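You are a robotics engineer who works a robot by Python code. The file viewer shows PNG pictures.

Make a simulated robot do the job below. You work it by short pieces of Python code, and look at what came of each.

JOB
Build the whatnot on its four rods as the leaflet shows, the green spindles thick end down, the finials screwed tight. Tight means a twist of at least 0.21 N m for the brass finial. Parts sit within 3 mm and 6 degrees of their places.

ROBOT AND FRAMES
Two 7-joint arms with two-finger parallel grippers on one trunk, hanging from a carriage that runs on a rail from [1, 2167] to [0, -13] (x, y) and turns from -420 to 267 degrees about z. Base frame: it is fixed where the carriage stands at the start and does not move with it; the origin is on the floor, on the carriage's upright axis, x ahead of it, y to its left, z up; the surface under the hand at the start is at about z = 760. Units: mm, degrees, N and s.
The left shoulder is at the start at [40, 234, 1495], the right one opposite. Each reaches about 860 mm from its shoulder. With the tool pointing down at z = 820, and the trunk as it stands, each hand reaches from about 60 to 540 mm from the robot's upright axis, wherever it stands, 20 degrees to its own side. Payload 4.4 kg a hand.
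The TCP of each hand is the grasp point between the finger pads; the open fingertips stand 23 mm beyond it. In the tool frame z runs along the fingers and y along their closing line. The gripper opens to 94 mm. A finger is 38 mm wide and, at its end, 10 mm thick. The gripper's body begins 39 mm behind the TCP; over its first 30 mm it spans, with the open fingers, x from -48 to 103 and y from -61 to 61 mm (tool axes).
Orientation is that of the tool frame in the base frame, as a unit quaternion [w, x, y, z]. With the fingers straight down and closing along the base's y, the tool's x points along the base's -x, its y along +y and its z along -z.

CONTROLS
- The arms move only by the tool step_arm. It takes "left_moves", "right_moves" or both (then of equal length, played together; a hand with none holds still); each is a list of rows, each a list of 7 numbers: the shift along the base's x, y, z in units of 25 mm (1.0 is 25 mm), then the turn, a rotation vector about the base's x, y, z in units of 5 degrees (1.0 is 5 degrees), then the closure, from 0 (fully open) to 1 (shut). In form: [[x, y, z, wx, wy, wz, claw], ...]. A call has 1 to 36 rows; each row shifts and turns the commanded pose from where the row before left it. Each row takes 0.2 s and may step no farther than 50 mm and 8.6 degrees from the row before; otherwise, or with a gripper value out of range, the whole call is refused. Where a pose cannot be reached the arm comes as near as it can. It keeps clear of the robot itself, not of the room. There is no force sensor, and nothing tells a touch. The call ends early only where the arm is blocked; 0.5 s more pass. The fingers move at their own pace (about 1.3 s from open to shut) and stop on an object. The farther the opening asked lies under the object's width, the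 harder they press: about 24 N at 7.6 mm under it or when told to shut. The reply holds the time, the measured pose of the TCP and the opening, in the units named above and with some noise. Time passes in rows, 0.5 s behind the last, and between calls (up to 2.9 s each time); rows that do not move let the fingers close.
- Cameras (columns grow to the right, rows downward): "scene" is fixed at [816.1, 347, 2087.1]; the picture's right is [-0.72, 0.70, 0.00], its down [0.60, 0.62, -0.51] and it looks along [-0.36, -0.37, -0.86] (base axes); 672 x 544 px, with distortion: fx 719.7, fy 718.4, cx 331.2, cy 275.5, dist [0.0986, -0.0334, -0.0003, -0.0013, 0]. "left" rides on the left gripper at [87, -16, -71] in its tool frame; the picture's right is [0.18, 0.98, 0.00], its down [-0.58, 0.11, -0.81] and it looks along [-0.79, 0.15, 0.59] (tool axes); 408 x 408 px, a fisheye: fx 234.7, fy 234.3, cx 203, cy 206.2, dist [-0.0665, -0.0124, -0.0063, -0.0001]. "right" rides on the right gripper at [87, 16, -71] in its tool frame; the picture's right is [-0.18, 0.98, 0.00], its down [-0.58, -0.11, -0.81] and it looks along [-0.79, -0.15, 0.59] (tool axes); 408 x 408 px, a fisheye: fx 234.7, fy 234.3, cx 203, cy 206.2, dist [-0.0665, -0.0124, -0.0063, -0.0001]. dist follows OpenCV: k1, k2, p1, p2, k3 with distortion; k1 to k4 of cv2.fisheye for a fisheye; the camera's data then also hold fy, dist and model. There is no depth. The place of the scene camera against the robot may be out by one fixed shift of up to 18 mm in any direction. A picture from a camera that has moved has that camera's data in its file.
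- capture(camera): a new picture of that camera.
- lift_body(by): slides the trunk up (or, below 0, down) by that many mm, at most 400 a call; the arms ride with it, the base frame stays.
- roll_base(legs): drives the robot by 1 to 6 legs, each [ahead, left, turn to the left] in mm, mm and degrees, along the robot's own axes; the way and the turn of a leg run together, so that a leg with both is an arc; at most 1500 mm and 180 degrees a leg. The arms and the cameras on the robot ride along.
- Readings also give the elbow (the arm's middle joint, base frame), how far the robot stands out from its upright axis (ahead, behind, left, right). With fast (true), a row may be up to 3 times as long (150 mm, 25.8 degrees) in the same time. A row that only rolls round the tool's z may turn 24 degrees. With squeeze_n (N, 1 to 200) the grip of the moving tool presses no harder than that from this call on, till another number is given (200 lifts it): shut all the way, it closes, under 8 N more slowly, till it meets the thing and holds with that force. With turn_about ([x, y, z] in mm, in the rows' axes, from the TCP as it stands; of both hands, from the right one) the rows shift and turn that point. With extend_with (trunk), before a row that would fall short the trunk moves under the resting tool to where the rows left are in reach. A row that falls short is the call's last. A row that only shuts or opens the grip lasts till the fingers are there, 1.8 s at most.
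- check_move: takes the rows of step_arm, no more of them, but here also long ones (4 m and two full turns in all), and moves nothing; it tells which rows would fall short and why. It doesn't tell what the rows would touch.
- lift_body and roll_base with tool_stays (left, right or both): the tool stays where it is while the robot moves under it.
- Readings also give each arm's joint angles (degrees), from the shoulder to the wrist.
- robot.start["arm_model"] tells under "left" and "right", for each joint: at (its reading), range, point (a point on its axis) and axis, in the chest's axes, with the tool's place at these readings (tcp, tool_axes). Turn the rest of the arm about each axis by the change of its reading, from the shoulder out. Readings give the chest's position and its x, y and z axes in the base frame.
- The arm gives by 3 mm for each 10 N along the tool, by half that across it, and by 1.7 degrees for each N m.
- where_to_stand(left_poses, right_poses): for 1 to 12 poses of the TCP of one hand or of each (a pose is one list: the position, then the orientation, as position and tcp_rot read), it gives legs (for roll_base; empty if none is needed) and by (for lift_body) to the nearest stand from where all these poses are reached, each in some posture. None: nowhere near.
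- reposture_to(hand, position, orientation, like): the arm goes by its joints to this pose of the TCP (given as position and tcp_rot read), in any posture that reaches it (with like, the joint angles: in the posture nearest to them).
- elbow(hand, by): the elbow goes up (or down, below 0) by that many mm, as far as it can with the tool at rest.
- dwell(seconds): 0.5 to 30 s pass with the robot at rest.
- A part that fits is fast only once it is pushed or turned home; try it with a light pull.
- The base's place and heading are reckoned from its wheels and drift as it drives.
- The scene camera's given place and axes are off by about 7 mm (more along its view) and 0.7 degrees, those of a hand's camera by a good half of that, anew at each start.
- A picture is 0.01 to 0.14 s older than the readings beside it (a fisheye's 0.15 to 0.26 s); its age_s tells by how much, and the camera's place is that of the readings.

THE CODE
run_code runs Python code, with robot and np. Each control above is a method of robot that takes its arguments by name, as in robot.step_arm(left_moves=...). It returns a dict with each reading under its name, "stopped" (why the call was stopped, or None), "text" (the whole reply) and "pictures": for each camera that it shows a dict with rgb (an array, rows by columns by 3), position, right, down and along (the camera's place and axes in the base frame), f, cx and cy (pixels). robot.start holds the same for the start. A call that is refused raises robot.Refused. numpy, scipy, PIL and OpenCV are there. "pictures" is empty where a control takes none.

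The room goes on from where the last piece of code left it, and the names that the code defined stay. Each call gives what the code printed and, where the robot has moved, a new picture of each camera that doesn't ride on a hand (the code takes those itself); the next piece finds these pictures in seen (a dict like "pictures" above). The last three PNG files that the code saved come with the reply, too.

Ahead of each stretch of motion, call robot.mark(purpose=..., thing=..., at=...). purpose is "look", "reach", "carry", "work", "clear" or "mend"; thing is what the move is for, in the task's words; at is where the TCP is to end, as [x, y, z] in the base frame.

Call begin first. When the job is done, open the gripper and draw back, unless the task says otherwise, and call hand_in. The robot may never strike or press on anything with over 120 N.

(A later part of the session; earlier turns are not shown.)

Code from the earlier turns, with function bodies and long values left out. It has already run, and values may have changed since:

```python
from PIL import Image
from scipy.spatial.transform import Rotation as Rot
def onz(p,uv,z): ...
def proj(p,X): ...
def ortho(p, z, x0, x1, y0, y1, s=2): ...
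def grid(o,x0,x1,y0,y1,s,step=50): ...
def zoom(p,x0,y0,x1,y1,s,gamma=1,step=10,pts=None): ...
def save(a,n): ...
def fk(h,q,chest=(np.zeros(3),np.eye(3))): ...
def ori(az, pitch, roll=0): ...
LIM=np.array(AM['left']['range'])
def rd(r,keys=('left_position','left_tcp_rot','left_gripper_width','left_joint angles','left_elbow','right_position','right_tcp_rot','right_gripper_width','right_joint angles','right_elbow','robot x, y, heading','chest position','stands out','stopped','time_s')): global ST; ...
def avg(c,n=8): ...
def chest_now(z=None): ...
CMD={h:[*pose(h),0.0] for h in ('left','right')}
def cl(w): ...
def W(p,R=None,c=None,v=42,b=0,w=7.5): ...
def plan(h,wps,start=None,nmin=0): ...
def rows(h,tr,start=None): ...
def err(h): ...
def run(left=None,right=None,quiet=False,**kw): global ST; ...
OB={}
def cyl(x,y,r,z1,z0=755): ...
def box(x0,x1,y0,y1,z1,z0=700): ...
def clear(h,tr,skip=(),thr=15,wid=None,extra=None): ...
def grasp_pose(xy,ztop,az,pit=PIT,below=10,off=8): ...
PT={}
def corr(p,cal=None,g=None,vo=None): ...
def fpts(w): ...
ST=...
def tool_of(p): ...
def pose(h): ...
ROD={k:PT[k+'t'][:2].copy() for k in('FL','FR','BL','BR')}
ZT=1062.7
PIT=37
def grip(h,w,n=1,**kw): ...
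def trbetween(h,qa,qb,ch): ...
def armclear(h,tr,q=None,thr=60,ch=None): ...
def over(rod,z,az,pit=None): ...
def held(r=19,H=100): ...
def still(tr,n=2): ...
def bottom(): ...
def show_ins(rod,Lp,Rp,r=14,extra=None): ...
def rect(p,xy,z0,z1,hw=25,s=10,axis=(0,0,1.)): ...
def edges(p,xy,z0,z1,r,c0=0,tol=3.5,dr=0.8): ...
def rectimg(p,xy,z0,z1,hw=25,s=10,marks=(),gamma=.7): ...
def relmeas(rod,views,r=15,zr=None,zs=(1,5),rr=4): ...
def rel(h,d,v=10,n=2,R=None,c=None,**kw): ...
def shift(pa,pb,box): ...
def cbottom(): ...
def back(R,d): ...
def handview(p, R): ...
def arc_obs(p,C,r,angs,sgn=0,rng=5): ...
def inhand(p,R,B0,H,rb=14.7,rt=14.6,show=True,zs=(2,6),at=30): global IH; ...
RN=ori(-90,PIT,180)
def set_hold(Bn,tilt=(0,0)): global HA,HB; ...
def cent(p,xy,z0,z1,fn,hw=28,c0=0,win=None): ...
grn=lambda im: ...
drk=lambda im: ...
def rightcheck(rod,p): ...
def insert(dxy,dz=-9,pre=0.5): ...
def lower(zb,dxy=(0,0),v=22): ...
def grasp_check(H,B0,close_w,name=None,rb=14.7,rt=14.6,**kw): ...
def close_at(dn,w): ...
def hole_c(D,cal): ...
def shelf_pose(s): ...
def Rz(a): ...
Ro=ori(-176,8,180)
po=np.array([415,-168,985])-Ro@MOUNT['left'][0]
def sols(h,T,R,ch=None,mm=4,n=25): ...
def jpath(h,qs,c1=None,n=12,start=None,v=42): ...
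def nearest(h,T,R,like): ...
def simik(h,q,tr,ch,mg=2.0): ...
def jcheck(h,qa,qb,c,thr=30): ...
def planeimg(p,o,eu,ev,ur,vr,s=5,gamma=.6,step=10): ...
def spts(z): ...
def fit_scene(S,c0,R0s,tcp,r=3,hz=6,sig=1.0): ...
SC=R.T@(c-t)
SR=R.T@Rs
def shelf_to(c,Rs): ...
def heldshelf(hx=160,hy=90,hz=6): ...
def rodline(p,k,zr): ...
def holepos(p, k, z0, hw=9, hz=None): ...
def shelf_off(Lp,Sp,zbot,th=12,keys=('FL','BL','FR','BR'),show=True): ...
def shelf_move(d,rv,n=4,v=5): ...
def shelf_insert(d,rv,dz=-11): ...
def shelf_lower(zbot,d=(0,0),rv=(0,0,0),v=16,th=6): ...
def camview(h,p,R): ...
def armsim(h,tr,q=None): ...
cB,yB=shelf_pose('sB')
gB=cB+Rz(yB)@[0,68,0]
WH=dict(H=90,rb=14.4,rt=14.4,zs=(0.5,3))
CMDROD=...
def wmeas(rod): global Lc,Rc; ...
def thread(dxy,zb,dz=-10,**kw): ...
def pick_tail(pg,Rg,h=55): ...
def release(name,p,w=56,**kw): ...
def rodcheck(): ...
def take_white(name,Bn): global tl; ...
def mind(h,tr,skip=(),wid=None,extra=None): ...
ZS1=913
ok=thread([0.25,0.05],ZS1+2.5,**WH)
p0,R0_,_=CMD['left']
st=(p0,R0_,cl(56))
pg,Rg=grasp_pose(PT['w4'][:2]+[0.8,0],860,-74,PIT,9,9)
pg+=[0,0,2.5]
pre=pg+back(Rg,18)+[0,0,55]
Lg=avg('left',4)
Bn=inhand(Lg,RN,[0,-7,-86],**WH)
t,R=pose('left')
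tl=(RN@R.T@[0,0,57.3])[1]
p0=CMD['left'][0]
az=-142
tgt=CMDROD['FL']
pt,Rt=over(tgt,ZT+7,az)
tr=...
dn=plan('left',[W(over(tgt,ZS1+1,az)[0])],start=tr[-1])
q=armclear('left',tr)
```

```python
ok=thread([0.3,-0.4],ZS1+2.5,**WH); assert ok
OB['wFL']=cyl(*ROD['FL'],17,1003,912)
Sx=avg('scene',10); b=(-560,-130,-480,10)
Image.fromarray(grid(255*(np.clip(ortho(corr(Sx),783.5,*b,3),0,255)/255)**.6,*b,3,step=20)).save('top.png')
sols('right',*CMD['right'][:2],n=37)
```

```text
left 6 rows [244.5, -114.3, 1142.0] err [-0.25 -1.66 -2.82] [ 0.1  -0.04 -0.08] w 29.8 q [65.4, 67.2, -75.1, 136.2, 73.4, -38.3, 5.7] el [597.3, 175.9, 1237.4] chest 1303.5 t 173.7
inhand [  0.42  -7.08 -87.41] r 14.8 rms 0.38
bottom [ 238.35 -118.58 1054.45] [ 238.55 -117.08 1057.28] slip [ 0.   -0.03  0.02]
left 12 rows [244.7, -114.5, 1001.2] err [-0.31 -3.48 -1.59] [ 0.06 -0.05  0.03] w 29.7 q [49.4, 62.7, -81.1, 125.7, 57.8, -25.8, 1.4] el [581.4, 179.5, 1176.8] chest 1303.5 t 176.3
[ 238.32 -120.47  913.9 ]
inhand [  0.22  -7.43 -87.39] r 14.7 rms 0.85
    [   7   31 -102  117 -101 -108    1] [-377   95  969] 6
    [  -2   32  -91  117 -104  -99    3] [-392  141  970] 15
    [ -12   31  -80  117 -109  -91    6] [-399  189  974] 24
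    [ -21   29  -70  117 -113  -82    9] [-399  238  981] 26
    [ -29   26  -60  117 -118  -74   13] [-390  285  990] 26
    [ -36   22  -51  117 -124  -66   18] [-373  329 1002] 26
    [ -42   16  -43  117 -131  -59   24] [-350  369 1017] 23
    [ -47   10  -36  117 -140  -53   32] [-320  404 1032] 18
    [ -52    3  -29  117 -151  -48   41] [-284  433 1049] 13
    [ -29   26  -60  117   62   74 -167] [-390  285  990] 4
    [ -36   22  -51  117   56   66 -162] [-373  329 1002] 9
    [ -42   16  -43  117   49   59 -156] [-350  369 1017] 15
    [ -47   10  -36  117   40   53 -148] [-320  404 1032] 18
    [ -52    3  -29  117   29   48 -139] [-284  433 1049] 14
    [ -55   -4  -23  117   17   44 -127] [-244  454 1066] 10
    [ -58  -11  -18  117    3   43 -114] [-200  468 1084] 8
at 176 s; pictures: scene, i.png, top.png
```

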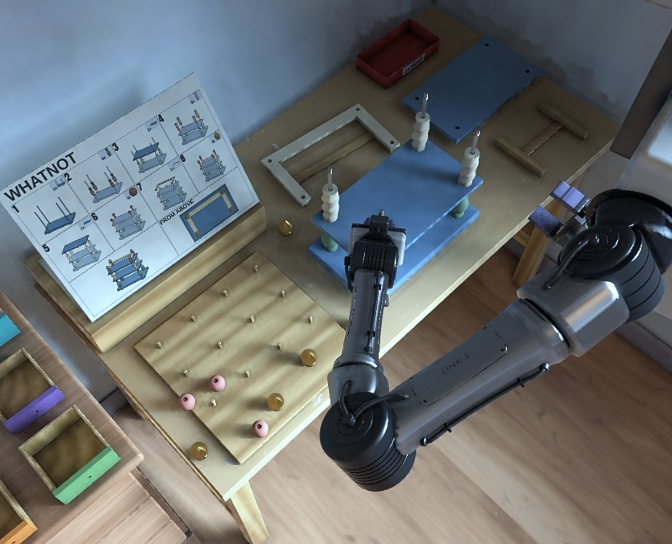

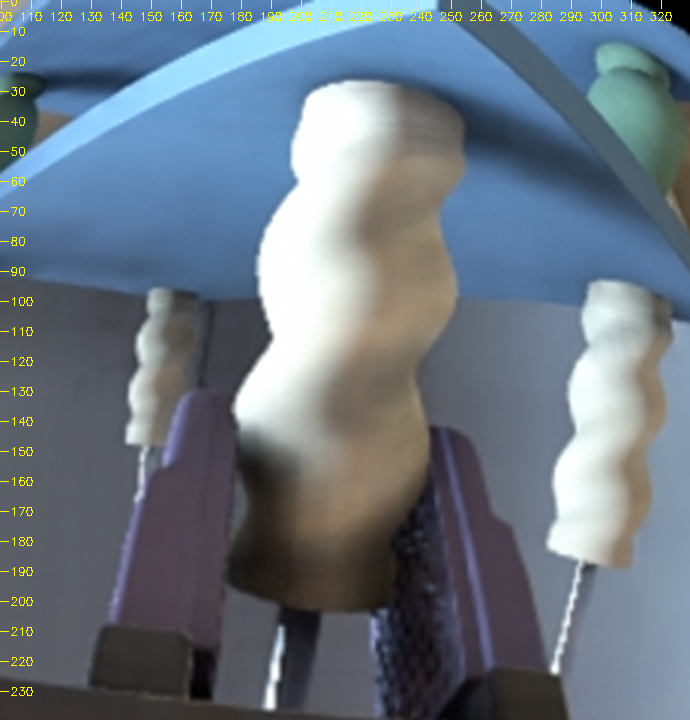

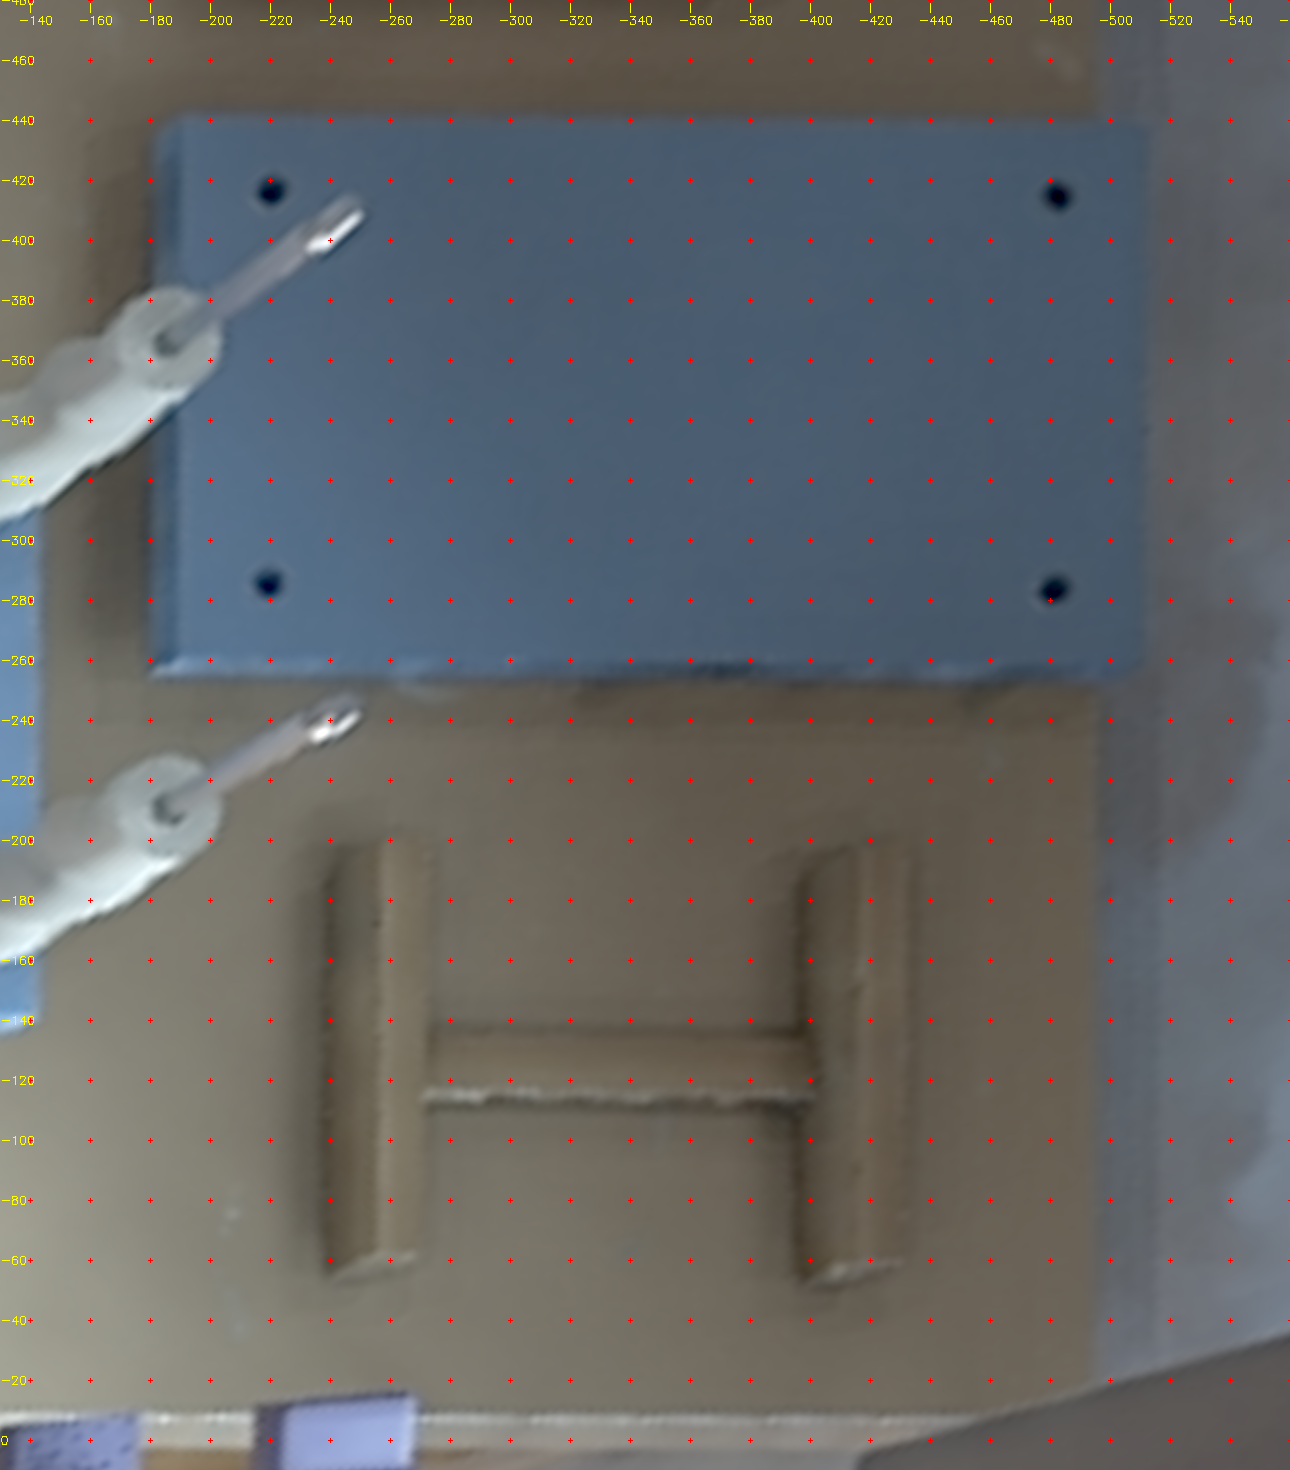

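```python
OB['bat1']=box(-273,-255,-201,-59,784); OB['bat2']=box(-434,-416,-199,-58,784); OB['cross']=box(-416,-273,-140,-118,770)
OB['bat3']=box(-269,-251,-414,-272,783); OB['bat4']=box(-430,-412,-413,-271,783)
gB[2]=813.5; Rg2=ori(-90+yB,9.5,90); pre2=gB+[0.4,56,2]
trR=plan('right',[W([-230,-20,915],ori(-88,0,90),cl(80),b=70),W(pre2+[0,45,50],Rg2,cl(73),b=35),W(pre2+[0,6,12],v=22,b=10),W(pre2,v=10)])
t1=plan('right',[W(gB,v=12)],start=trR[-1]); clear('right',trR+t1,thr=14)
Rl=ori(-90,0,90)
t2=plan('right',[W(gB+[2,0,45],v=15,b=25),W([-318,-290,1010],Rl,v=36,b=80),W([-262,-290,1140],v=36,b=55),W([-20,-200,1146],v=36,b=60),W([85,-120,1135],v=30,b=30),W([111,-112,1080])],start=t1[-1])
t3=plan('right',[W([111,-112,1010])],start=t2[-1])
for like in ([-24,28.5,-65,117,-115,-78,10.6],[-36,22,-51,117,-124,-66,18],[-42,16,-43,117,-131,-59,24],[-47,10,-36,117,-140,-53,32],[-52,3,-29,117,-151,-48,41]):
    q=list(nearest('right',*CMD['right'][:2],like)); print('start elbow',fk('right',q,chest_now())[2][3].round())
    for t in (trR+t1,t2,t3):
        Q,E,m,sh=armsim('right',t,q); q=list(Q[-1]); print('   ',E[:,0].min().round(),m.round(),sh,Q[-1].round())
```

```text
clear: {('table', 'fing'): (3.7, 19), ('bat2', 'cam'): (6.5, 17), ('cross', 'palm'): (10.1, 13), ('table', 'rail'): (9.6, 19), ('sB', 'fing'): (4.7, 19)}
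start elbow [-396.  257.  984.]
    -539.0 [ 40.  54.  83.  21.  51.  36. 130.] False [  0.  51. -46.  86. -72. -47.  42.]
    -548.0 [ 64.  27.  72.   5.  94.  17. 131.] False [ 21.   4. -75. 118. -69. -96. -28.]
    -210.0 [ 84.  28.  70.  28.  93.  19. 147.] False [ 18.   7. -77. 109. -71. -94. -16.]
start elbow [-374.  329. 1002.]
    -515.0 [ 26.  47.  98.  21.  42.  49. 134.] False [ -9.  43. -27.  86. -79. -36.  38.]
    -531.0 [ 53.  25.  78.   5.  87.  24. 132.] False [ 14.   2. -69. 118. -73. -89. -30.]
    -207.0 [ 78.  26.  76.  28.  89.  27. 145.] False [ 12.   5. -71. 109. -75. -87. -18.]
start elbow [-350.  369. 1017.]
    -476.0 [ 20.  41. 106.  21.  35.  57. 136.] False [-12.  36. -15.  86. -86. -27.  35.]
    -513.0 [ 50.  24.  81.   5.  81.  29. 130.] False [ 11.   1. -66. 118. -75. -85. -31.]
    -204.0 [ 75.  25.  80.  28.  87.  31. 144.] False [  9.   4. -67. 109. -77. -83. -19.]
start elbow [-320.  404. 1032.]
    -400.0 [ 16.  34. 114.  21.  26.  64. 134.] False [-14.  25.  -2.  86. -98. -15.  36.]
    -490.0 [ 49.  22.  84.   5.  68.  34. 128.] False [  7.  -1. -63. 118. -77. -80. -32.]
    -198.0 [ 71.  23.  83.  28.  84.  35. 143.] False [  5.   2. -64. 109. -80. -78. -20.]
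start elbow [-284.  433. 1049.]
    -363.0 [ 13.  27. 120.  21.  16.  69. 125.] False [ -14.   19.    6.   86. -115.   -8.   47.]
    -347.0 [ 31.   2. 114.   6.   2.  65. 115.] True [ -34.  -21.  -28.  120. -162.  -15.   37.]
    -112.0 [ 32.   2. 120.  26.   2.  95. 132.] True [ -32.  -21.  -25.  110. -162.  -20.   40.]
at 176 s; pictures: none, as the robot has not moved
```

```python
import io,contextlib
def armsim(h,tr,q=None,ch=None):
    with contextlib.redirect_stdout(io.StringIO()) as f: o=simik(h,q or ST[h+'_joint angles'],tr,ch or chest_now())
    Q=np.array([a[0] for a in o]); E=np.array([a[1][3] for a in o]); return Q,E,np.minimum(Q-LIM[:,0],LIM[:,1]-Q).min(0),'short' in f.getvalue()
paths={'a':[[-318,-290,1010],[-262,-290,1140],[-20,-200,1146]],
'b':[[-265,-290,880],[-250,-300,1120],[-20,-260,1146]],
'c':[[-265,-340,900],[-250,-370,1110],[-20,-330,1146]],
'd':[[-260,-385,900],[-150,-390,960],[-60,-390,1120],[60,-250,1146]]}
for zc in (1304,1370,1435):
  ch=chest_now(zc)
  for like in ([-36,22,-51,117,-124,-66,18],[-47,10,-36,117,-140,-53,32]):
    q=list(nearest('right',*CMD['right'][:2],like)); e0=fk('right',q,chest_now())[2][3].round()
    for z in np.linspace(1304,zc,5): q=list(armsim('right',[tuple(CMD['right'])],q,chest_now(z))[0][-1])
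    Q,E,m,sh=armsim('right',trR+t1,q,ch); q=list(Q[-1]); print(zc,e0,'pick',E[:,0].min().round(),m.round(),sh,Q[-1].round())
    for nm,v in paths.items():
        t2=plan('right',[W(gB+[2,0,45],v=15,b=25),W(v[0],Rl,v=36,b=60)]+[W(x,v=36,b=60) for x in v[1:]]+[W([85,-120,1135],v=30,b=30),W([111,-112,1080]),W([111,-112,1010])],start=t1[-1])
        Q,E,m,sh=armsim('right',t2,q,ch); print('     ',nm,E[:,0].min().round(),m.round(),sh,Q[-1].round())
```

```text
1304 [-374.  329. 1002.] pick -515.0 [ 26.  47.  98.  21.  42.  49. 134.] False [ -9.  43. -27.  86. -79. -36.  38.]
      a -531.0 [ 53.  26.  76.   5.  87.  25. 132.] False [ 12.   5. -71. 109. -75. -87. -18.]
      b -497.0 [ 55.  25.  77.  11.  87.  26. 132.] False [ 11.   5. -70. 109. -76. -86. -18.]
      c -480.0 [ 56.  26.  75.  17.  87.  23. 134.] False [ 13.   6. -72. 109. -74. -88. -18.]
      d -480.0 [ 56.  24.  79.  18.  87.  28. 132.] False [  9.   4. -68. 109. -77. -84. -19.]
1304 [-320.  404. 1032.] pick -400.0 [ 16.  34. 114.  21.  26.  64. 134.] False [-14.  26.  -2.  86. -98. -15.  37.]
      a -490.0 [ 49.  22.  83.   5.  68.  34. 128.] False [  5.   2. -64. 109. -80. -78. -20.]
      b -430.0 [ 50.  18.  89.  11.  68.  41. 125.] False [ -0.  -1. -58. 109. -84. -72. -21.]
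      c -436.0 [ 51.  22.  83.  17.  68.  34. 129.] False [  5.   2. -64. 109. -80. -79. -20.]
      d -383.0 [ 51.  17.  91.  18.  68.  45. 124.] False [ -3.  -2. -56. 109. -85. -69. -21.]
1370 [-374.  329. 1002.] pick -487.0 [ 31.  45.  97.  34.  41.  44. 118.] False [ -2.  38. -35.  70. -93. -39.  54.]
      a -508.0 [ 55.  25.  82.  12.  72.  36. 119.] False [  4.   3. -65.  99. -83. -77.  -8.]
      b -474.0 [ 59.  25.  84.  18.  72.  38. 120.] False [  3.   3. -63.  99. -84. -76.  -8.]
      c -449.0 [ 60.  26.  82.  23.  72.  35. 120.] False [  5.   4. -65.  99. -82. -78.  -8.]
      d -448.0 [ 61.  23.  87.  24.  72.  43. 119.] False [ -0.   1. -60.  99. -87. -72.  -9.]
1370 [-320.  404. 1032.] pick -419.0 [ 22.  34. 113.  34.  25.  57. 113.] False [  -7.   30.  -17.   70. -111.  -28.   59.]
      a -453.0 [ 50.  20.  92.  12.  54.  48. 115.] False [ -4.  -1. -55.  99. -91. -67.  -9.]
      b -413.0 [ 54.  19.  94.  18.  54.  51. 115.] False [ -6.  -2. -53.  99. -92. -64.  -9.]
      c -399.0 [ 55.  19.  93.  23.  54.  49. 115.] False [ -5.  -2. -54.  99. -91. -66.  -9.]
      d -399.0 [ 50.   8. 103.  24.  54.  63. 115.] False [ -14.  -10.  -43.   99. -102.  -52.   -7.]
1435 [-374.  329. 1002.] pick -454.0 [37. 42. 97. 45. 40. 40. 99.] False [   7.   31.  -44.   47. -106.  -45.   73.]
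      a -479.0 [ 56.  24.  88.  21.  59.  44. 102.] False [ -0.   1. -59.  87. -91. -71.   4.]
      b -445.0 [ 59.  23.  89.  27.  59.  45. 102.] False [ -1.  -0. -58.  87. -92. -70.   4.]
      c -415.0 [ 64.  23.  88.  32.  59.  44. 102.] False [ -1.   0. -59.  87. -91. -71.   4.]
      d -409.0 [ 58.  19.  96.  33.  59.  51. 102.] False [ -6.  -3. -51.  87. -98. -64.   4.]
1435 [-320.  404. 1032.] pick -411.0 [ 29.  33. 112.  45.  24.  50.  96.] False [   3.   27.  -28.   47. -122.  -39.   76.]
      a -406.0 [ 52.  16. 100.  21.  43.  56.  98.] False [  -9.   -6.  -47.   87. -103.  -59.    5.]
      b -414.0 [55. 20. 94. 27. 43. 50. 98.] True [ -5.  -2. -53.  87. -97. -65.   4.]
      c -383.0 [ 36.   2. 115.  32.   2.  71.  98.] True [ -18.  -17.  -32.   87. -123.  -44.   13.]
      d -383.0 [ 36.   2. 116.  33.   2.  71.  98.] True [ -18.  -17.  -31.   87. -124.  -44.   13.]
at 176 s; pictures: none, as the robot has not moved
```

```python
p0,R0_,_=CMD['left']
release('fourth white spindle',po,**WH)
r=robot.elbow(hand='left',by=-120); rd(r,('left_position','left_joint angles','left_elbow','stopped'))
robot.mark(purpose='reach',thing='second shelf',at=list(gB))
r=robot.elbow(hand='right',by=44); rd(r,('right_position','right_joint angles','right_elbow','stopped')); print(err('left'),err('right'))
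trL=plan('left',[W(p0+back(R0_,50)+[0,0,10],v=25,b=20),W([345,-135,1035],ori(-162,18,180),b=40),W(po,Ro,cl(66))]); armclear('left',trL); clear('left',trL,thr=20)
trR=plan('right',[W([-230,-20,915],ori(-88,0,90),cl(80),b=70),W(pre2+[0,45,50],Rg2,cl(73),b=35),W(pre2+[0,6,12],v=22,b=10),W(pre2,v=10)])
Q,E,m,sh=armsim('right',trR+t1); print(E[:,0].round(),m,sh)
```

```text
left 1 rows [244.7, -114.5, 1001.2] err [-0.41 -3.48 -1.58] [ 0.06 -0.04  0.02] w 55.7 q [49.4, 62.7, -81.1, 125.7, 57.8, -25.8, 1.4] el [581.4, 179.5, 1176.8] chest 1303.5 t 177.3
inhand [  0.32  -7.76 -89.37] r 14.7 rms 0.37
rest [ 237.59 -120.83  911.96]
left_position=[245.2, -114.8, 1001.4]; left_joint angles=[13.0, 49.4, -34.4, 125.6, 64.7, -49.4, -19.9]; left_elbow=[522.3, 238.0, 1060.5]; stopped=None
right_position=[-68.4, 59.0, 946.6]; right_joint angles=[-44.7, 13.4, -38.9, 117.3, -135.3, -55.8, 27.7]; right_elbow=[-337.5, 388.3, 1027.9]; stopped=None
(array([-0.5 , -3.87, -1.55]), array([ 0.04, -0.03,  0.02])) (array([-2.43, -1.77,  3.34]), array([ 0.03,  0.16, -0.06]))
arm: {} margins [ 75.  65. 114.  16.  34.  34.  90.] end q [ 30.  42. -29.  86. 130. -81. -82.] elbow [ 506.  148. 1070.]
clear: {('wFL', 'fing'): (8.9, 0)}
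[-347. -368. -389. -407. -421. -430. -435. -440. -444. -444. -439. -432. -430. -429. -428. -425. -422. -420. -417. -416.] [ 17.67  37.61 110.08  21.24  31.02  60.21 135.54] False
at 180 s; pictures: scene
```

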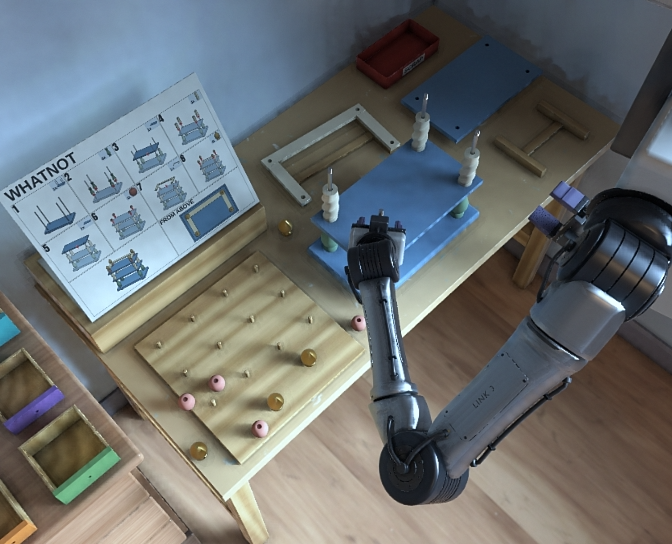

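```python
for uv in [(580,298),(672,362)]: print('skirting foot',onz(corr(Sx),uv,0))
for via in ([-230,-20,915],[-260,60,900],[-330,60,880],[-200,-100,900],[-230,20,860],[-300,0,850],[-300,40,950]):
  for az,pit in ((-88,0),(-90,10),(-100,10),(-100,-5)):
    trR=plan('right',[W(via,ori(az,pit,90),cl(80),b=70),W(pre2+[0,45,50],Rg2,cl(73),b=35),W(pre2+[0,6,12],v=22,b=10),W(pre2,v=10)])
    Q,E,m,sh=armsim('right',trR+t1); print(via,az,pit,len(trR),E[:,0].min().round(),E[-1].round(),m.min().round(),Q[-1].round())
```

```text
skirting foot [-560.76  102.56    0.  ]
skirting foot [-574.49  430.83    0.  ]
[-230, -20, 915] -88 0 14 -444.0 [-416.  168.  984.] 18.0 [-13.  31.  -9.  86. -91. -21.  36.]
[-230, -20, 915] -90 10 14 -424.0 [-403.  174.  977.] 15.0 [-14.  28.  -6.  86. -94. -18.  36.]
[-230, -20, 915] -100 10 14 -414.0 [-397.  177.  974.] 15.0 [-14.  27.  -4.  86. -96. -17.  37.]
[-230, -20, 915] -100 -5 14 -443.0 [-415.  168.  984.] 19.0 [-13.  31.  -9.  86. -91. -21.  36.]
[-260, 60, 900] -88 0 16 -470.0 [-429.  159.  993.] 10.0 [-13.  34. -13.  86. -88. -25.  36.]
[-260, 60, 900] -90 10 16 -460.0 [-424.  162.  989.] 7.0 [-13.  33. -12.  86. -89. -24.  36.]
[-260, 60, 900] -100 10 16 -453.0 [-421.  164.  987.] 7.0 [-13.  32. -11.  86. -90. -23.  36.]
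[-260, 60, 900] -100 -5 16 -463.0 [-428.  160.  992.] 12.0 [-13.  34. -13.  86. -88. -25.  36.]
[-330, 60, 880] -88 0 17 -499.0 [-436.  154.  998.] 8.0 [-12.  36. -16.  86. -86. -27.  36.]
[-330, 60, 880] -90 10 17 -494.0 [-433.  156.  995.] 4.0 [-12.  35. -15.  86. -87. -26.  36.]
[-330, 60, 880] -100 10 17 -471.0 [-431.  158.  994.] 5.0 [-12.  35. -14.  86. -87. -25.  36.]
[-330, 60, 880] -100 -5 17 -475.0 [-435.  155.  997.] 11.0 [-12.  35. -15.  86. -87. -27.  36.]
[-200, -100, 900] -88 0 14 -421.0 [-402.  175.  976.] 22.0 [-14.  28.  -5.  86. -95. -18.  36.]
[-200, -100, 900] -90 10 14 -388.0 [-377.  184.  964.] 21.0 [ -14.   23.    1.   86. -103.  -13.   40.]
[-200, -100, 900] -100 10 14 -354.0 [-247.  184.  931.] 20.0 [ -8.   1.  28.  86. -82.  16.  -6.]
[-200, -100, 900] -100 -5 14 -421.0 [-402.  175.  976.] 22.0 [-14.  28.  -5.  86. -95. -18.  36.]
[-230, 20, 860] -88 0 15 -453.0 [-421.  164.  988.] 19.0 [-13.  32. -11.  86. -90. -23.  36.]
[-230, 20, 860] -90 10 15 -443.0 [-415.  168.  984.] 15.0 [-13.  31.  -9.  86. -91. -21.  36.]
[-230, 20, 860] -100 10 15 -438.0 [-412.  169.  982.] 15.0 [-13.  30.  -8.  86. -92. -21.  36.]
[-230, 20, 860] -100 -5 15 -451.0 [-420.  165.  987.] 20.0 [-13.  32. -11.  86. -90. -23.  36.]
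[-300, 0, 850] -88 0 15 -471.0 [-427.  161.  991.] 18.0 [-13.  34. -12.  86. -88. -24.  36.]
[-300, 0, 850] -90 10 15 -460.0 [-423.  163.  989.] 14.0 [-13.  33. -11.  86. -89. -23.  36.]
[-300, 0, 850] -100 10 15 -451.0 [-420.  165.  987.] 15.0 [-13.  32. -11.  86. -90. -23.  36.]
[-300, 0, 850] -100 -5 15 -459.0 [-425.  161.  990.] 19.0 [-13.  33. -12.  86. -89. -24.  36.]
[-300, 40, 950] -88 0 16 -495.0 [-433.  156.  996.] 4.0 [-12.  35. -15.  86. -87. -26.  36.]
[-300, 40, 950] -90 10 16 -499.0 [-438.  152.  999.] 2.0 [-12.  36. -16.  86. -86. -27.  36.]
[-300, 40, 950] -100 10 16 -459.0 [-422.  163.  988.] 3.0 [-13.  33. -11.  86. -89. -23.  36.]
[-300, 40, 950] -100 -5 16 -471.0 [-431.  157.  994.] 8.0 [-12.  35. -14.  86. -87. -26.  36.]
at 180 s; pictures: none, as the robot has not moved
```

```python
OB['wall']=box(-900,-550,-900,900,2500)
trR=plan('right',[W([-205,-80,900],ori(-90,9,90),cl(80),b=70),W(pre2+[0,45,50],Rg2,cl(73),b=35),W(pre2+[0,6,12],v=22,b=10),W(pre2,v=10)])
Q,E,m,sh=armsim('right',trR+t1); print(E[:,0].min(),m,Q[-1]); clear('right',trR,thr=20); mind('right',trR); mind('left',trL)
run(left=trL,right=still(trR,3))
R13=avg('right',10); L13=avg('left',8); S13=avg('scene',10)
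a=planeimg(R13,[0,-253.2-340*.0071,0],[1,-.0071,0],[0,0,1],(-220,-470),(830,730),5)
save(a,'i.png'); save(zoom(R13,60,0,408,260,3,.7,step=20),'r.png')
```

```text
-399.13995164854737 [ 21.01  34.88 110.36  20.49  31.85  61.47 133.41] [-13.91  25.33  -1.81  85.94 -99.25 -14.89  37.68]
clear: {('table', 'fing'): (5.7, 13), ('cross', 'rail'): (18.6, 12), ('cross', 'palm'): (10.1, 13), ('bat2', 'cam'): (8.0, 13), ('table', 'rail'): (11.6, 13), ('sB', 'fing'): (19.0, 12), ('table', 'palm'): (16.9, 13)}
gate 5.7 False -399.0 True
gate 8.9 False 506.0 True
left 17 rows [332.7, -192.6, 1060.1] err [-2.61 -2.9  -1.72] [0.06 0.14 0.02] w 65.5 q [29.3, 40.3, -26.9, 85.2, 127.9, -82.2, -81.5] el [496.5, 148.3, 1063.8] chest 1305.5 t 184.4
right 17 rows [-342.8, -220.7, 813.6] err [-2.29 -0.19 -0.32] [ 0.11 -0.06  0.08] w 73.0 q [-22.5, 27.0, -2.2, 92.7, -99.0, -18.9, 39.0] el [-407.8, 227.2, 988.0] chest 1305.5 t 184.4
at 184 s; pictures: scene, i.png, r.png
```

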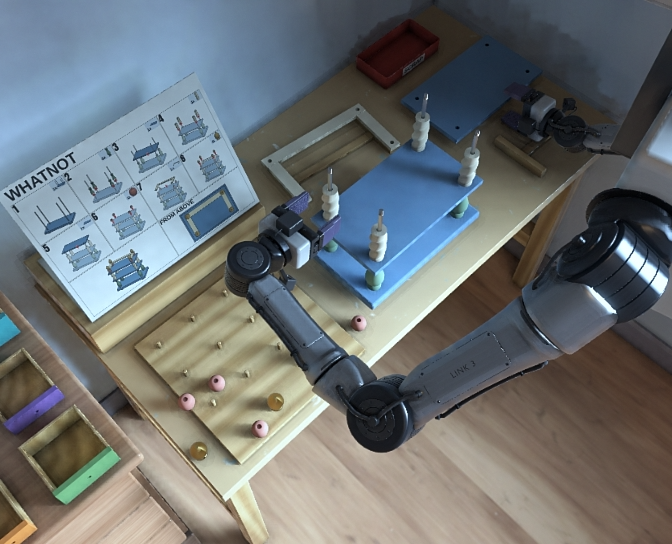

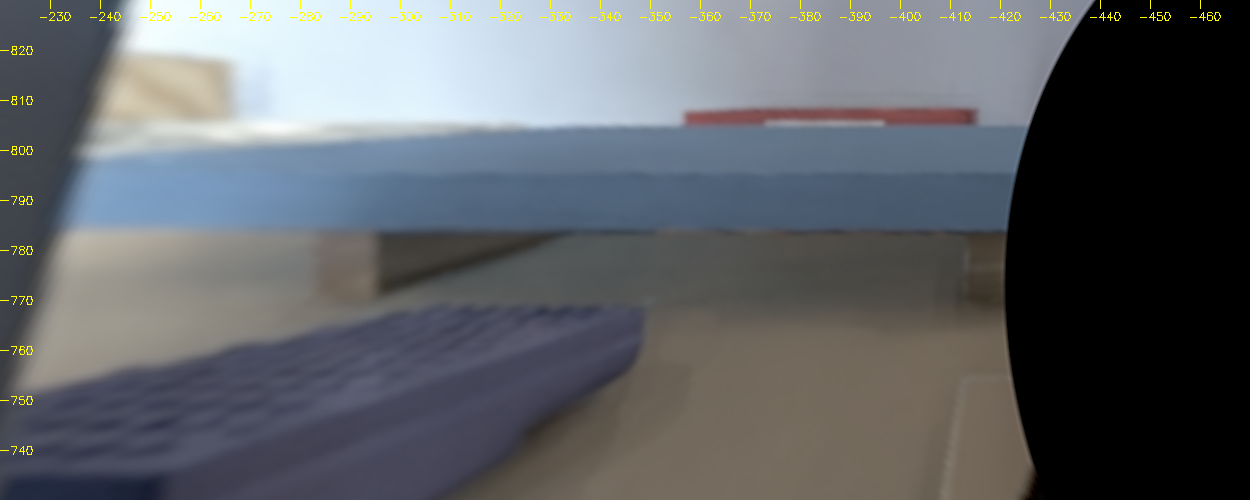

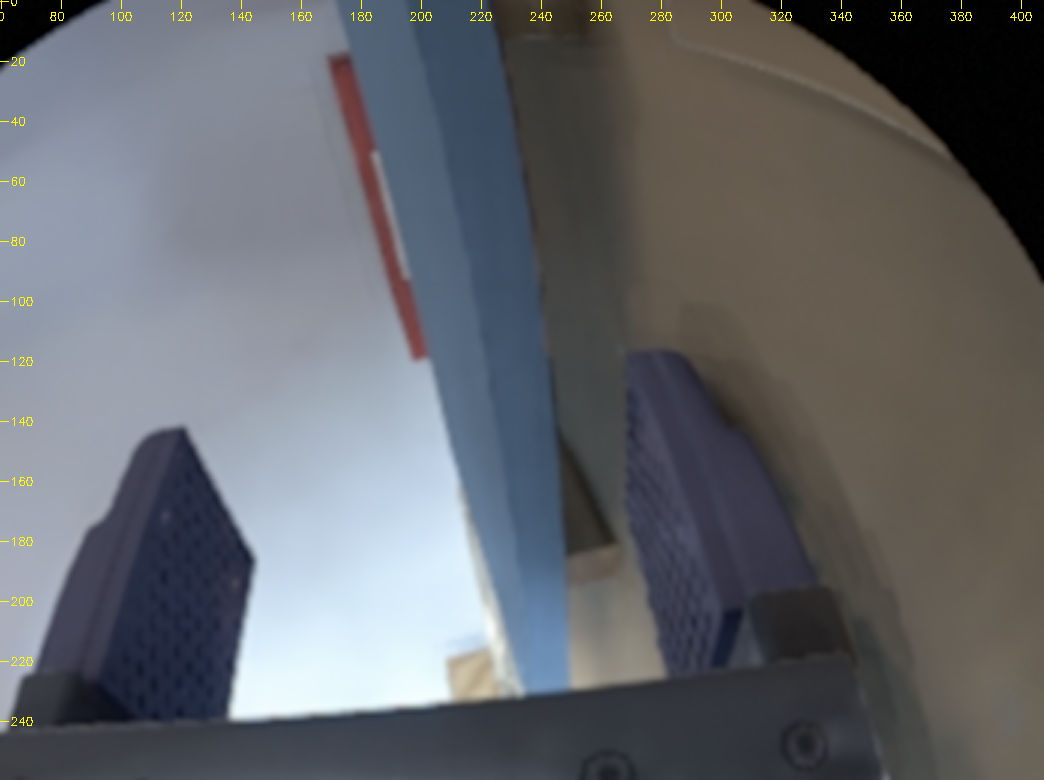

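```python
tr=plan('right',[W(gB+[1.8,-1.5,0.8],v=12)]); run(right=still(tr,1))
S14=avg('scene',4); s_=shift(S13,S14,(447,118,467,136)); print(s_); assert np.abs(s_[0]).max()<1.0
grip('right',0)
R14=avg('right',8); S15=avg('scene',10)
t,R=pose('right'); R0s=np.c_[-R[:,0],-R[:,2],-R[:,1]]
save(zoom(S15,390,20,590,170,6,.6,pts=proj(corr(S15),spts(6)@R0s.T+t+R[:,2]*70)),'s.png'); save(zoom(R14,60,0,408,260,3,.7,step=20),'r.png')
c,Rs=fit_scene(S15,t+R[:,2]*70,R0s,t); SC2=R.T@(c-t); SR2=R.T@Rs; print(c,SC2,np.degrees(Rot.from_matrix(Rs@R0s.T).as_rotvec()))
```

```text
right 7 rows [-339.4, -277.3, 813.6] err [-1.22  0.48  0.26] [ 0.21 -0.01  0.13] w 73.0 q [-13.6, 26.4, -3.0, 85.9, -96.7, -15.6, 36.4] el [-393.3, 175.7, 972.7] chest 1305.5 t 186.2
(array([0.  , 0.02], dtype=float32), 0.99)
right 1 rows [-339.9, -277.1, 812.2] err [-0.53  1.04 -0.49] [ 0.69 -0.05  0.13] w 11.5 q [-13.6, 25.9, -2.3, 86.0, -95.7, -14.7, 34.8] el [-391.5, 183.1, 970.0] chest 1305.5 t 188.2
res [-0.4 -0.4  1.1  0.3  0.1  0.3 -0.8 -0.3  0.3 -0.3 -0.3] uv shift [-0.1 -1.2 -0.6 -0.9 -0.2 -1.3 -0.4 -0.9]
[-341.56 -348.19  800.81] [ 2.66  0.03 73.28] [-0.24 -0.24  0.15]
at 188 s; pictures: scene, s.png, r.png
```

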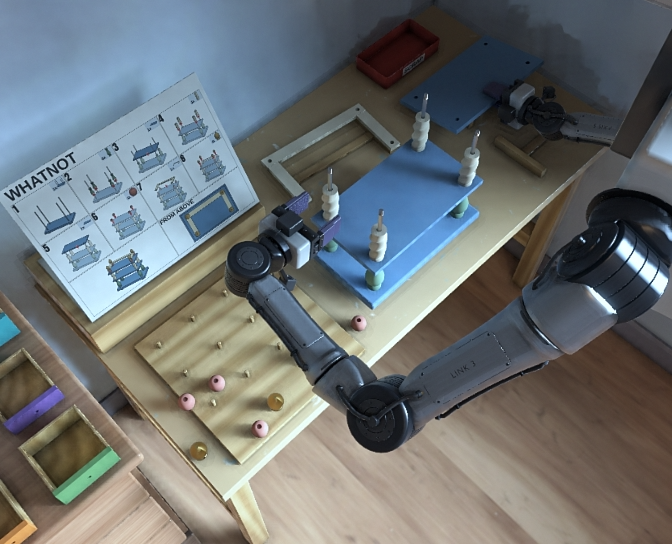

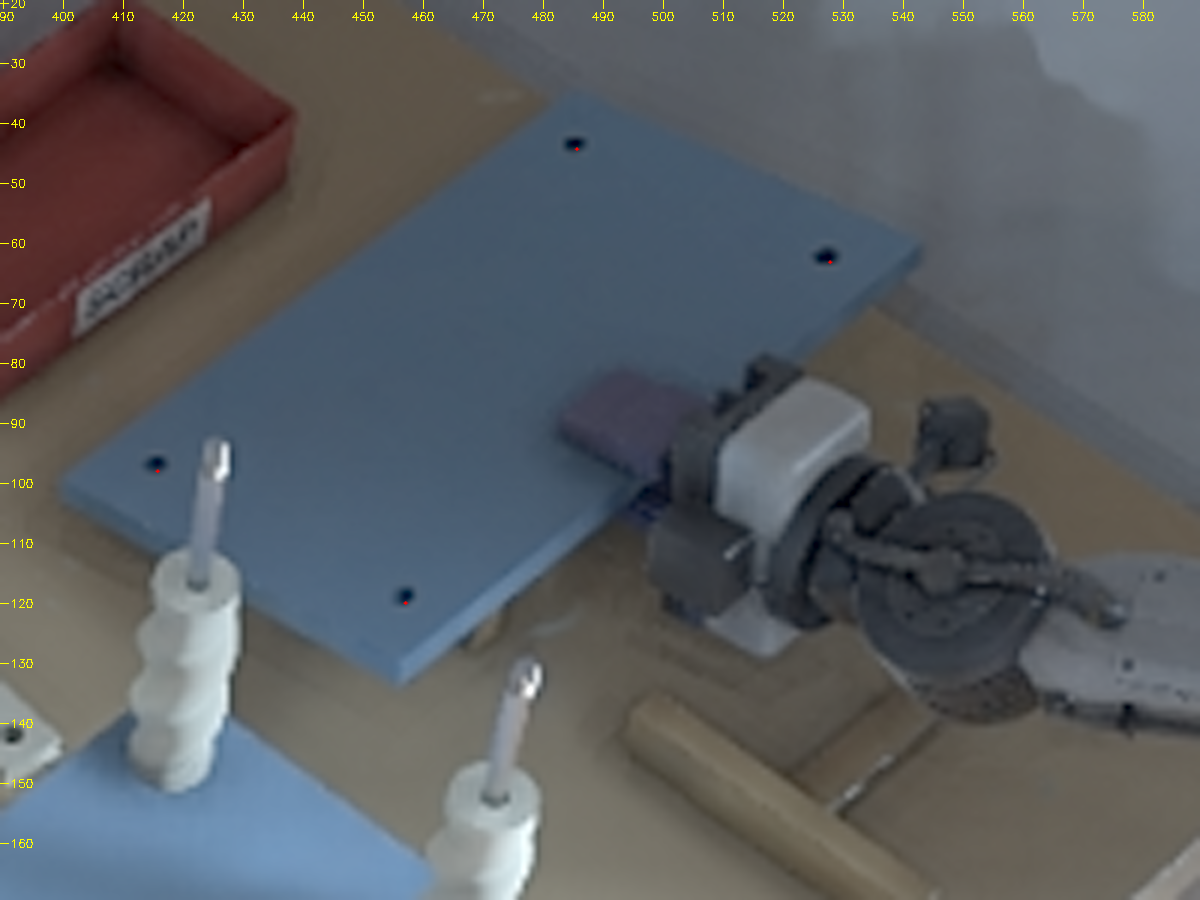

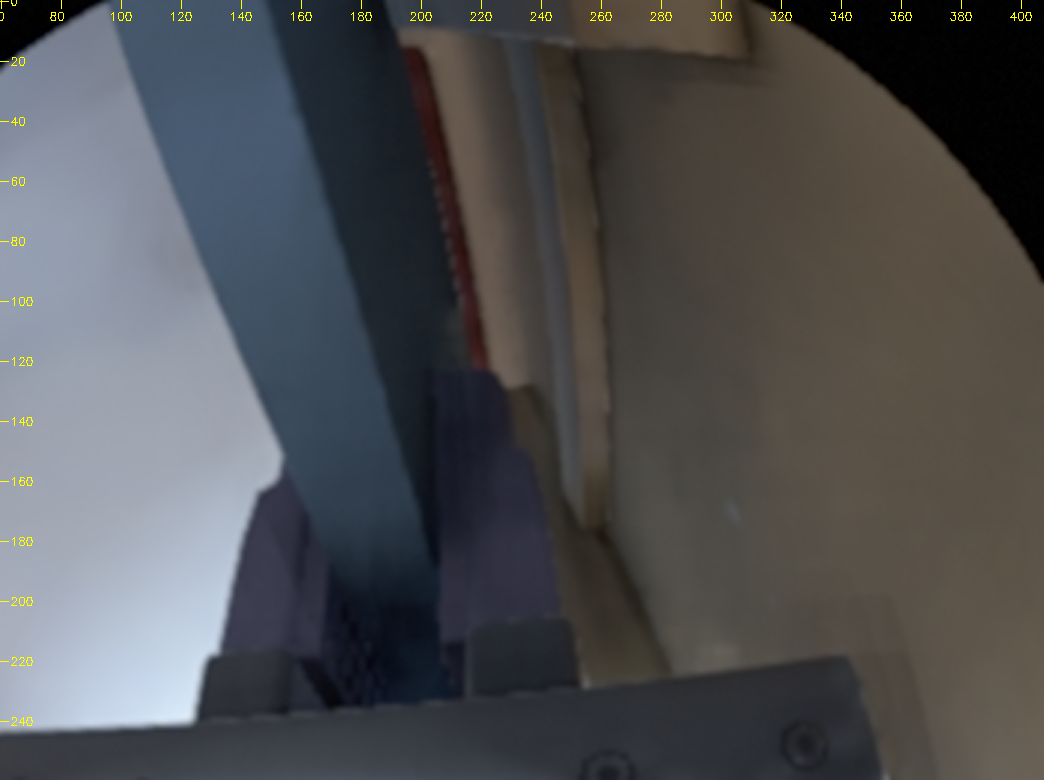

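```python
SC1,SR1=SC.copy(),SR.copy(); SC=SC2.copy(); SC[1]=SC1[1]; SR=SR1@Rz(-0.07)
RT=Rot.from_rotvec(np.radians([-0.03,0.25,-0.13])).as_matrix()
pt,Rt=shelf_to([111.5,-181.05,ZT+6+9],RT); print(pt)
for k in ('sB','bat3','bat4'): OB.pop(k,None)
OB['gal']=box(-103,205,-535,-340,794); p0=CMD['right'][0]
cands={'b':[[-275,-290,885],[-255,-300,1125],[-20,-240,1150]],'e':[[-270,-350,900],[-190,-365,1020],[-125,-345,1145],[30,-220,1150]],'f':[[-265,-320,890],[-235,-345,1060],[-150,-320,1150],[20,-215,1150]]}
TR={}
for nm,v in cands.items():
    tr=plan('right',[W(p0+[2,0,45],v=15,b=25),W(v[0],Rt,v=34,b=60)]+[W(x,v=36,b=60) for x in v[1:]]+[W([88,-120,1135],v=30,b=30),W(pt+[-3,0,14],v=20,b=10),W(pt,v=10)]); TR[nm]=tr
    Q,E,m,sh=armsim('right',tr); print(nm,len(tr),E[:,0].min().round(),m.round(),sh,Q[-1].round()); armclear('right',tr,thr=45); clear('right',tr,wid=12,extra=heldshelf(),thr=30)
```

```text
[ 114.54 -107.79 1077.75]
b 28 -386.0 [ 31.   2. 110.  11.   2.  69. 117.] True [ -35.  -21.  -29.  119. -162.  -16.   36.]
  short 12 [-6. -0. -3.]
  short 13 [-14.  -1.  -8.]
  short 14 [-22.  -2. -13.]
  short 15 [-30.  -3. -19.]
  short 16 [-36.  -5. -25.]
  short 17 [-41.  -5. -32.]
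  short 18 [-44.  -3. -38.]
  short 19 [-45.   0. -43.]
  short 20 [-46.   7. -48.]
  short 21 [-45.  16. -50.]
  short 22 [-45.  26. -51.]
  short 23 [-45.  32. -47.]
  short 24 [-45.  32. -44.]
  short 25 [-45.  31. -41.]
  short 26 [-44.  30. -39.]
  short 27 [-44.  29. -38.]
arm: {('cross', 'fore'): (36, 0), ('FR', 'fore'): (38, 18)} margins [ 31.   2. 110.  11.   2.  69. 117.] end q [ -35.  -21.  -29.  119. -162.  -16.   36.] elbow [-112.  365. 1007.]
clear: {('table', 'rail'): (17.8, 0), ('table', 'palm'): (23.1, 0), ('bat2', 'cam'): (15.7, 0), ('cross', 'wrist'): (23.6, 0), ('table', 'part'): (28.4, 0), ('FL', 'part'): (8.4, 27), ('FR', 'part'): (9.5, 27), ('BL', 'part'): (8.6, 27), ('BR', 'part'): (9.7, 27)}
e 28 -386.0 [ 51.  19.  86.  16.  70.  38. 125.] False [  3.  -3. -61. 117. -80. -76. -33.]
arm: {('cross', 'fore'): (36, 0), ('FR', 'fore'): (32, 17)} margins [ 51.  19.  86.  16.  70.  38. 125.] end q [  3.  -3. -61. 117. -80. -76. -33.] elbow [-166.  139.  935.]
clear: {('table', 'rail'): (17.8, 0), ('table', 'palm'): (23.1, 0), ('bat2', 'cam'): (15.7, 0), ('cross', 'wrist'): (23.6, 0), ('table', 'part'): (28.4, 0), ('FL', 'part'): (8.4, 27), ('FR', 'part'): (9.5, 27), ('BL', 'part'): (8.6, 27), ('BR', 'part'): (9.7, 27)}
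f 28 -386.0 [ 51.  16.  91.  13.  70.  45. 121.] False [ -2.  -6. -56. 117. -83. -69. -34.]
arm: {('cross', 'fore'): (36, 0), ('FR', 'fore'): (43, 17)} margins [ 51.  16.  91.  13.  70.  45. 121.] end q [ -2.  -6. -56. 117. -83. -69. -34.] elbow [-154.  174.  936.]
clear: {('table', 'rail'): (17.8, 0), ('table', 'palm'): (23.0, 0), ('bat2', 'cam'): (15.6, 0), ('cross', 'wrist'): (23.6, 0), ('table', 'part'): (28.4, 0), ('FL', 'part'): (8.4, 27), ('FR', 'part'): (9.5, 27), ('BL', 'part'): (8.6, 27), ('BR', 'part'): (9.7, 27)}
at 188 s; pictures: none, as the robot has not moved
```

```python
tr=TR['e']; mind('right',tr,wid=12,extra=heldshelf()); r=robot.check_move(right_moves=rows('right',tr)); assert 'every row' in r['text']
robot.mark(purpose='carry',thing='second shelf',at=[114,-108,1008])
run(right=still(tr,4))
L9=avg('left',12); S9=avg('scene',10); t,R=pose('right'); c=t+R@SC; print(c,np.degrees(Rot.from_matrix(R@SR).as_rotvec()))
def rodline(p,k,zr):
    if p['cam']=='left': zr=[(1055,1061),(1040,1049),(1028,1040),(1012,1026)]
    cs=[edges(p,ROD[k],a,b,4,tol=4.5,dr=.5) for a,b in zr]; z=[(a+b)/2 for a,b in zr]; c=np.array([c[0] for c in cs])
    if p['cam']=='left': c=np.clip(c,np.median(c)-.4,np.median(c)+.4)
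    return np.array(z),c,cs[0][2]
x=shelf_off(L9,S9,c[2]-6)
```

```text
gate 8.4 False -386.0 True
right 32 rows [114.0, -108.8, 1077.4] err [0.28 1.19 1.3 ] [0.18 0.04 0.07] w 11.5 q [4.8, -2.3, -61.6, 117.3, -78.7, -77.9, -32.7] el [-168.5, 126.4, 932.8] chest 1305.0 t 194.7
[ 111.87 -179.86 1078.77] [ 0.15  0.29 -0.06]
left FL e [-0.28 -0.96] rod [1.2  1.1  1.45 1.3 ] hole 0.48 1070.4 off -0.71
left BL e [ 0.41 -0.91] rod [-1.6  -1.5  -1.45 -1.4 ] hole -1.72 1069.7 off -0.14
left FR e [-0.12 -0.99] rod [-0.38 -1.18 -0.55 -1.  ] hole -1.35 1072.0 off -0.76
left BR e [ 0.18 -0.98] rod [-1.6 -2.1 -2.1 -1.9] hole -3.37 1071.4 off -1.56
scene FL e [ 0.63 -0.78] rod [0.8 1.2 0.8 0.5] hole 1.11 1080.4 off 0.06
scene BL e [ 0.72 -0.69] rod [0.85 0.9  0.45 0.55] hole 0.85 1080.4 off -0.05
scene FR e [ 0.49 -0.87] rod [0.65 0.35 0.25 0.15] hole -0.45 1080.8 off -1.06
scene BR e [ 0.58 -0.81] rod [ 0.25 -0.1  -0.05 -0.  ] hole -0.32 1081.3 off -0.45
shelf-rods dx,dy,yaw [ 0.58  0.82 -0.16] sd [0.27 0.14 0.06] res [ 0.2 -0.6 -1.1  1.1  0.2  0.1  1.1 -0.8]
left only [ 0.69  0.8  -0.16]
at 195 s; pictures: scene, i.png
```

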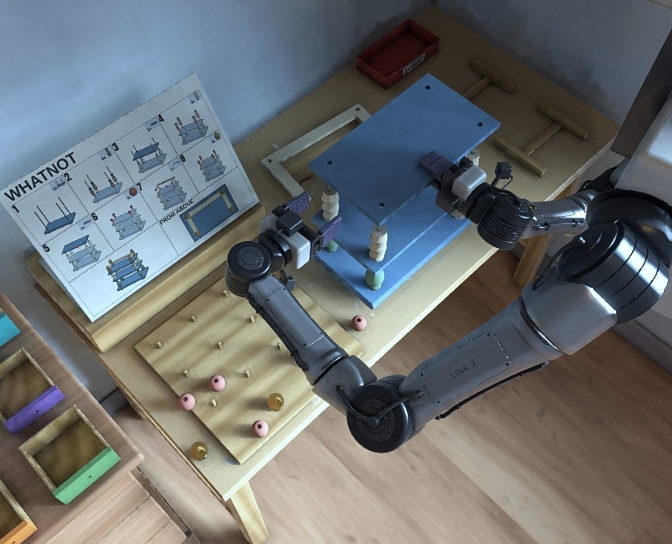

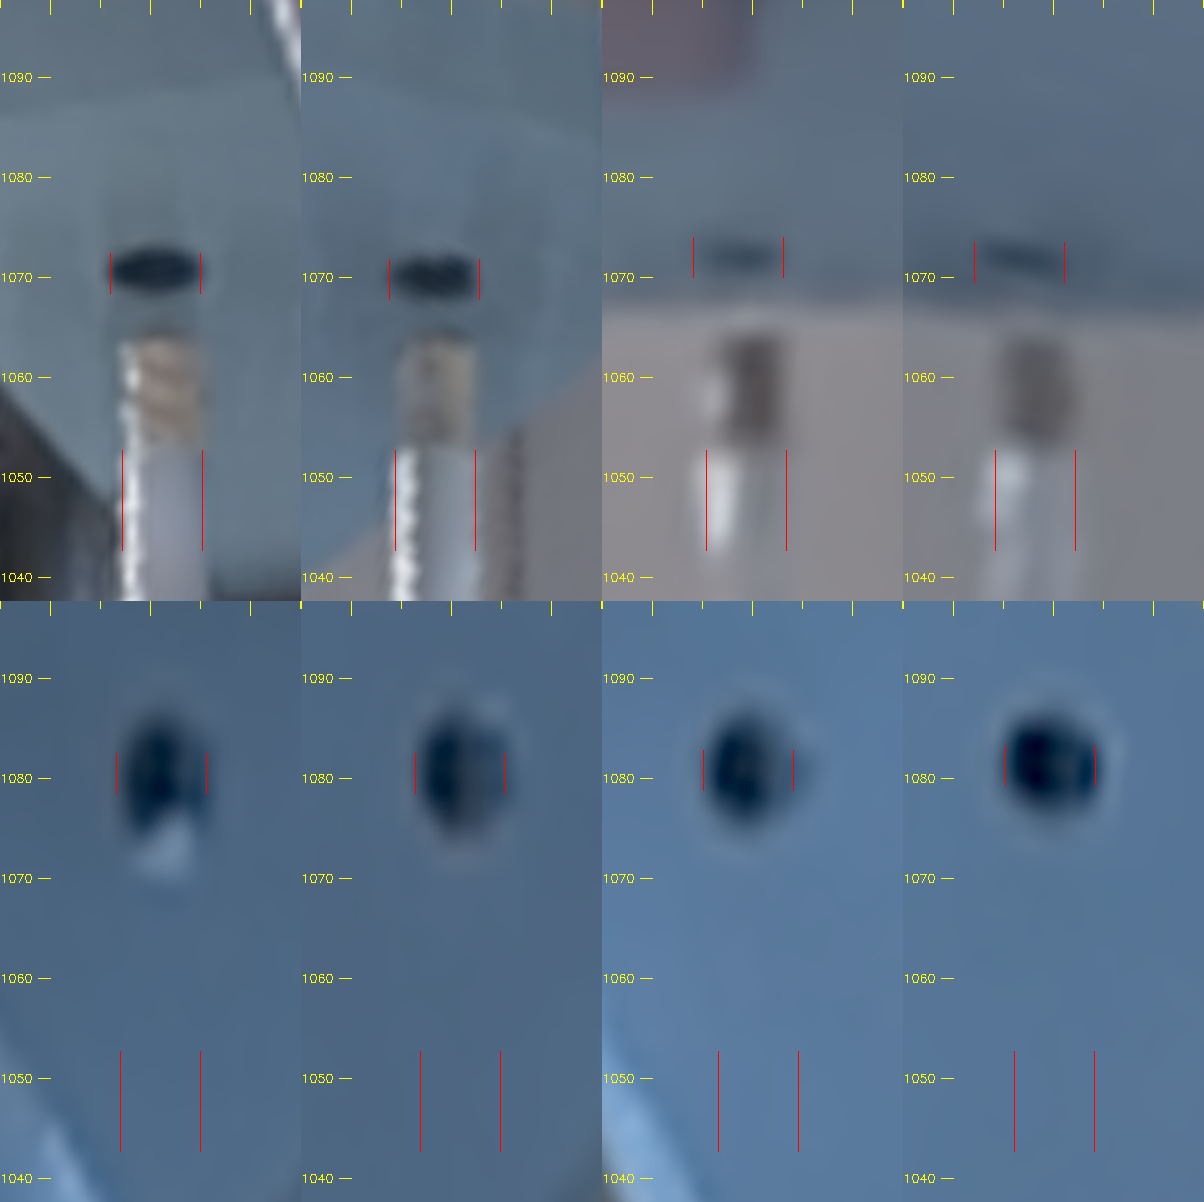

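```python
def shelf_insert(d,rv,zs):
    p,R,cc=CMD['right']; c=p+R@SC; R2=Rot.from_rotvec(np.radians(rv)).as_matrix()@R; p2=c+np.array([*d,0])-R2@SC
    return run(right=still([(p2+[0,0,z],R2,cc) for z in zs],3))
shelf_insert([-0.6,-0.8],[-0.2,-0.28,0.12],[-1.5,-3.5,-5.5,-8,-10.5,-13,-15])
L9=avg('left',8); S9=avg('scene',6); t,R=pose('right'); c=t+R@SC; print(c,np.degrees(Rot.from_matrix(R@SR).as_rotvec()))
x=shelf_off(L9,S9,c[2]-6)
```

```text
right 10 rows [111.9, -110.0, 1062.3] err [-0.86 -0.87  0.18] [-0.01  0.01  0.03] w 11.5 q [4.3, -1.3, -61.5, 115.6, -79.4, -77.2, -29.5] el [-174.7, 129.3, 931.6] chest 1305.0 t 196.8
[ 110.07 -182.72 1062.89] [-0.24 -0.02  0.02]
left FL e [-0.28 -0.96] rod [1.2  0.82 1.25 1.3 ] hole 2.67 1056.0 off 1.58
left BL e [ 0.41 -0.91] rod [-1.  -1.5 -1.4 -1.4] hole -0.93 1055.7 off 0.32
left FR e [-0.12 -0.99] rod [-0.58 -1.3  -0.65 -1.38] hole 0.21 1055.6 off 1.05
left BR e [ 0.18 -0.98] rod [-0.63 -1.43 -1.43 -0.63] hole -2.07 1055.6 off -1.04
scene FL e [ 0.63 -0.78] rod [0.8 1.2 0.8 0.5] hole 2.23 1068.0 off 1.23
scene BL e [ 0.72 -0.69] rod [0.85 0.9  0.45 0.55] hole 0.88 1069.1 off 0.02
scene FR e [ 0.49 -0.87] rod [0.65 0.35 0.25 0.15] hole 0.78 1067.1 off 0.22
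scene BR e [ 0.58 -0.81] rod [ 0.25 -0.1  -0.05 -0.  ] hole 0.13 1067.8 off 0.02
shelf-rods dx,dy,yaw [-0.96 -0.84 -0.21] sd [0.27 0.14 0.06] res [-0.6  1.9 -1.3  2.6 -1.9  0.1 -0.7 -1.2]
left only [-1.85 -0.68 -0.25]
at 197 s; pictures: scene, i.png
```

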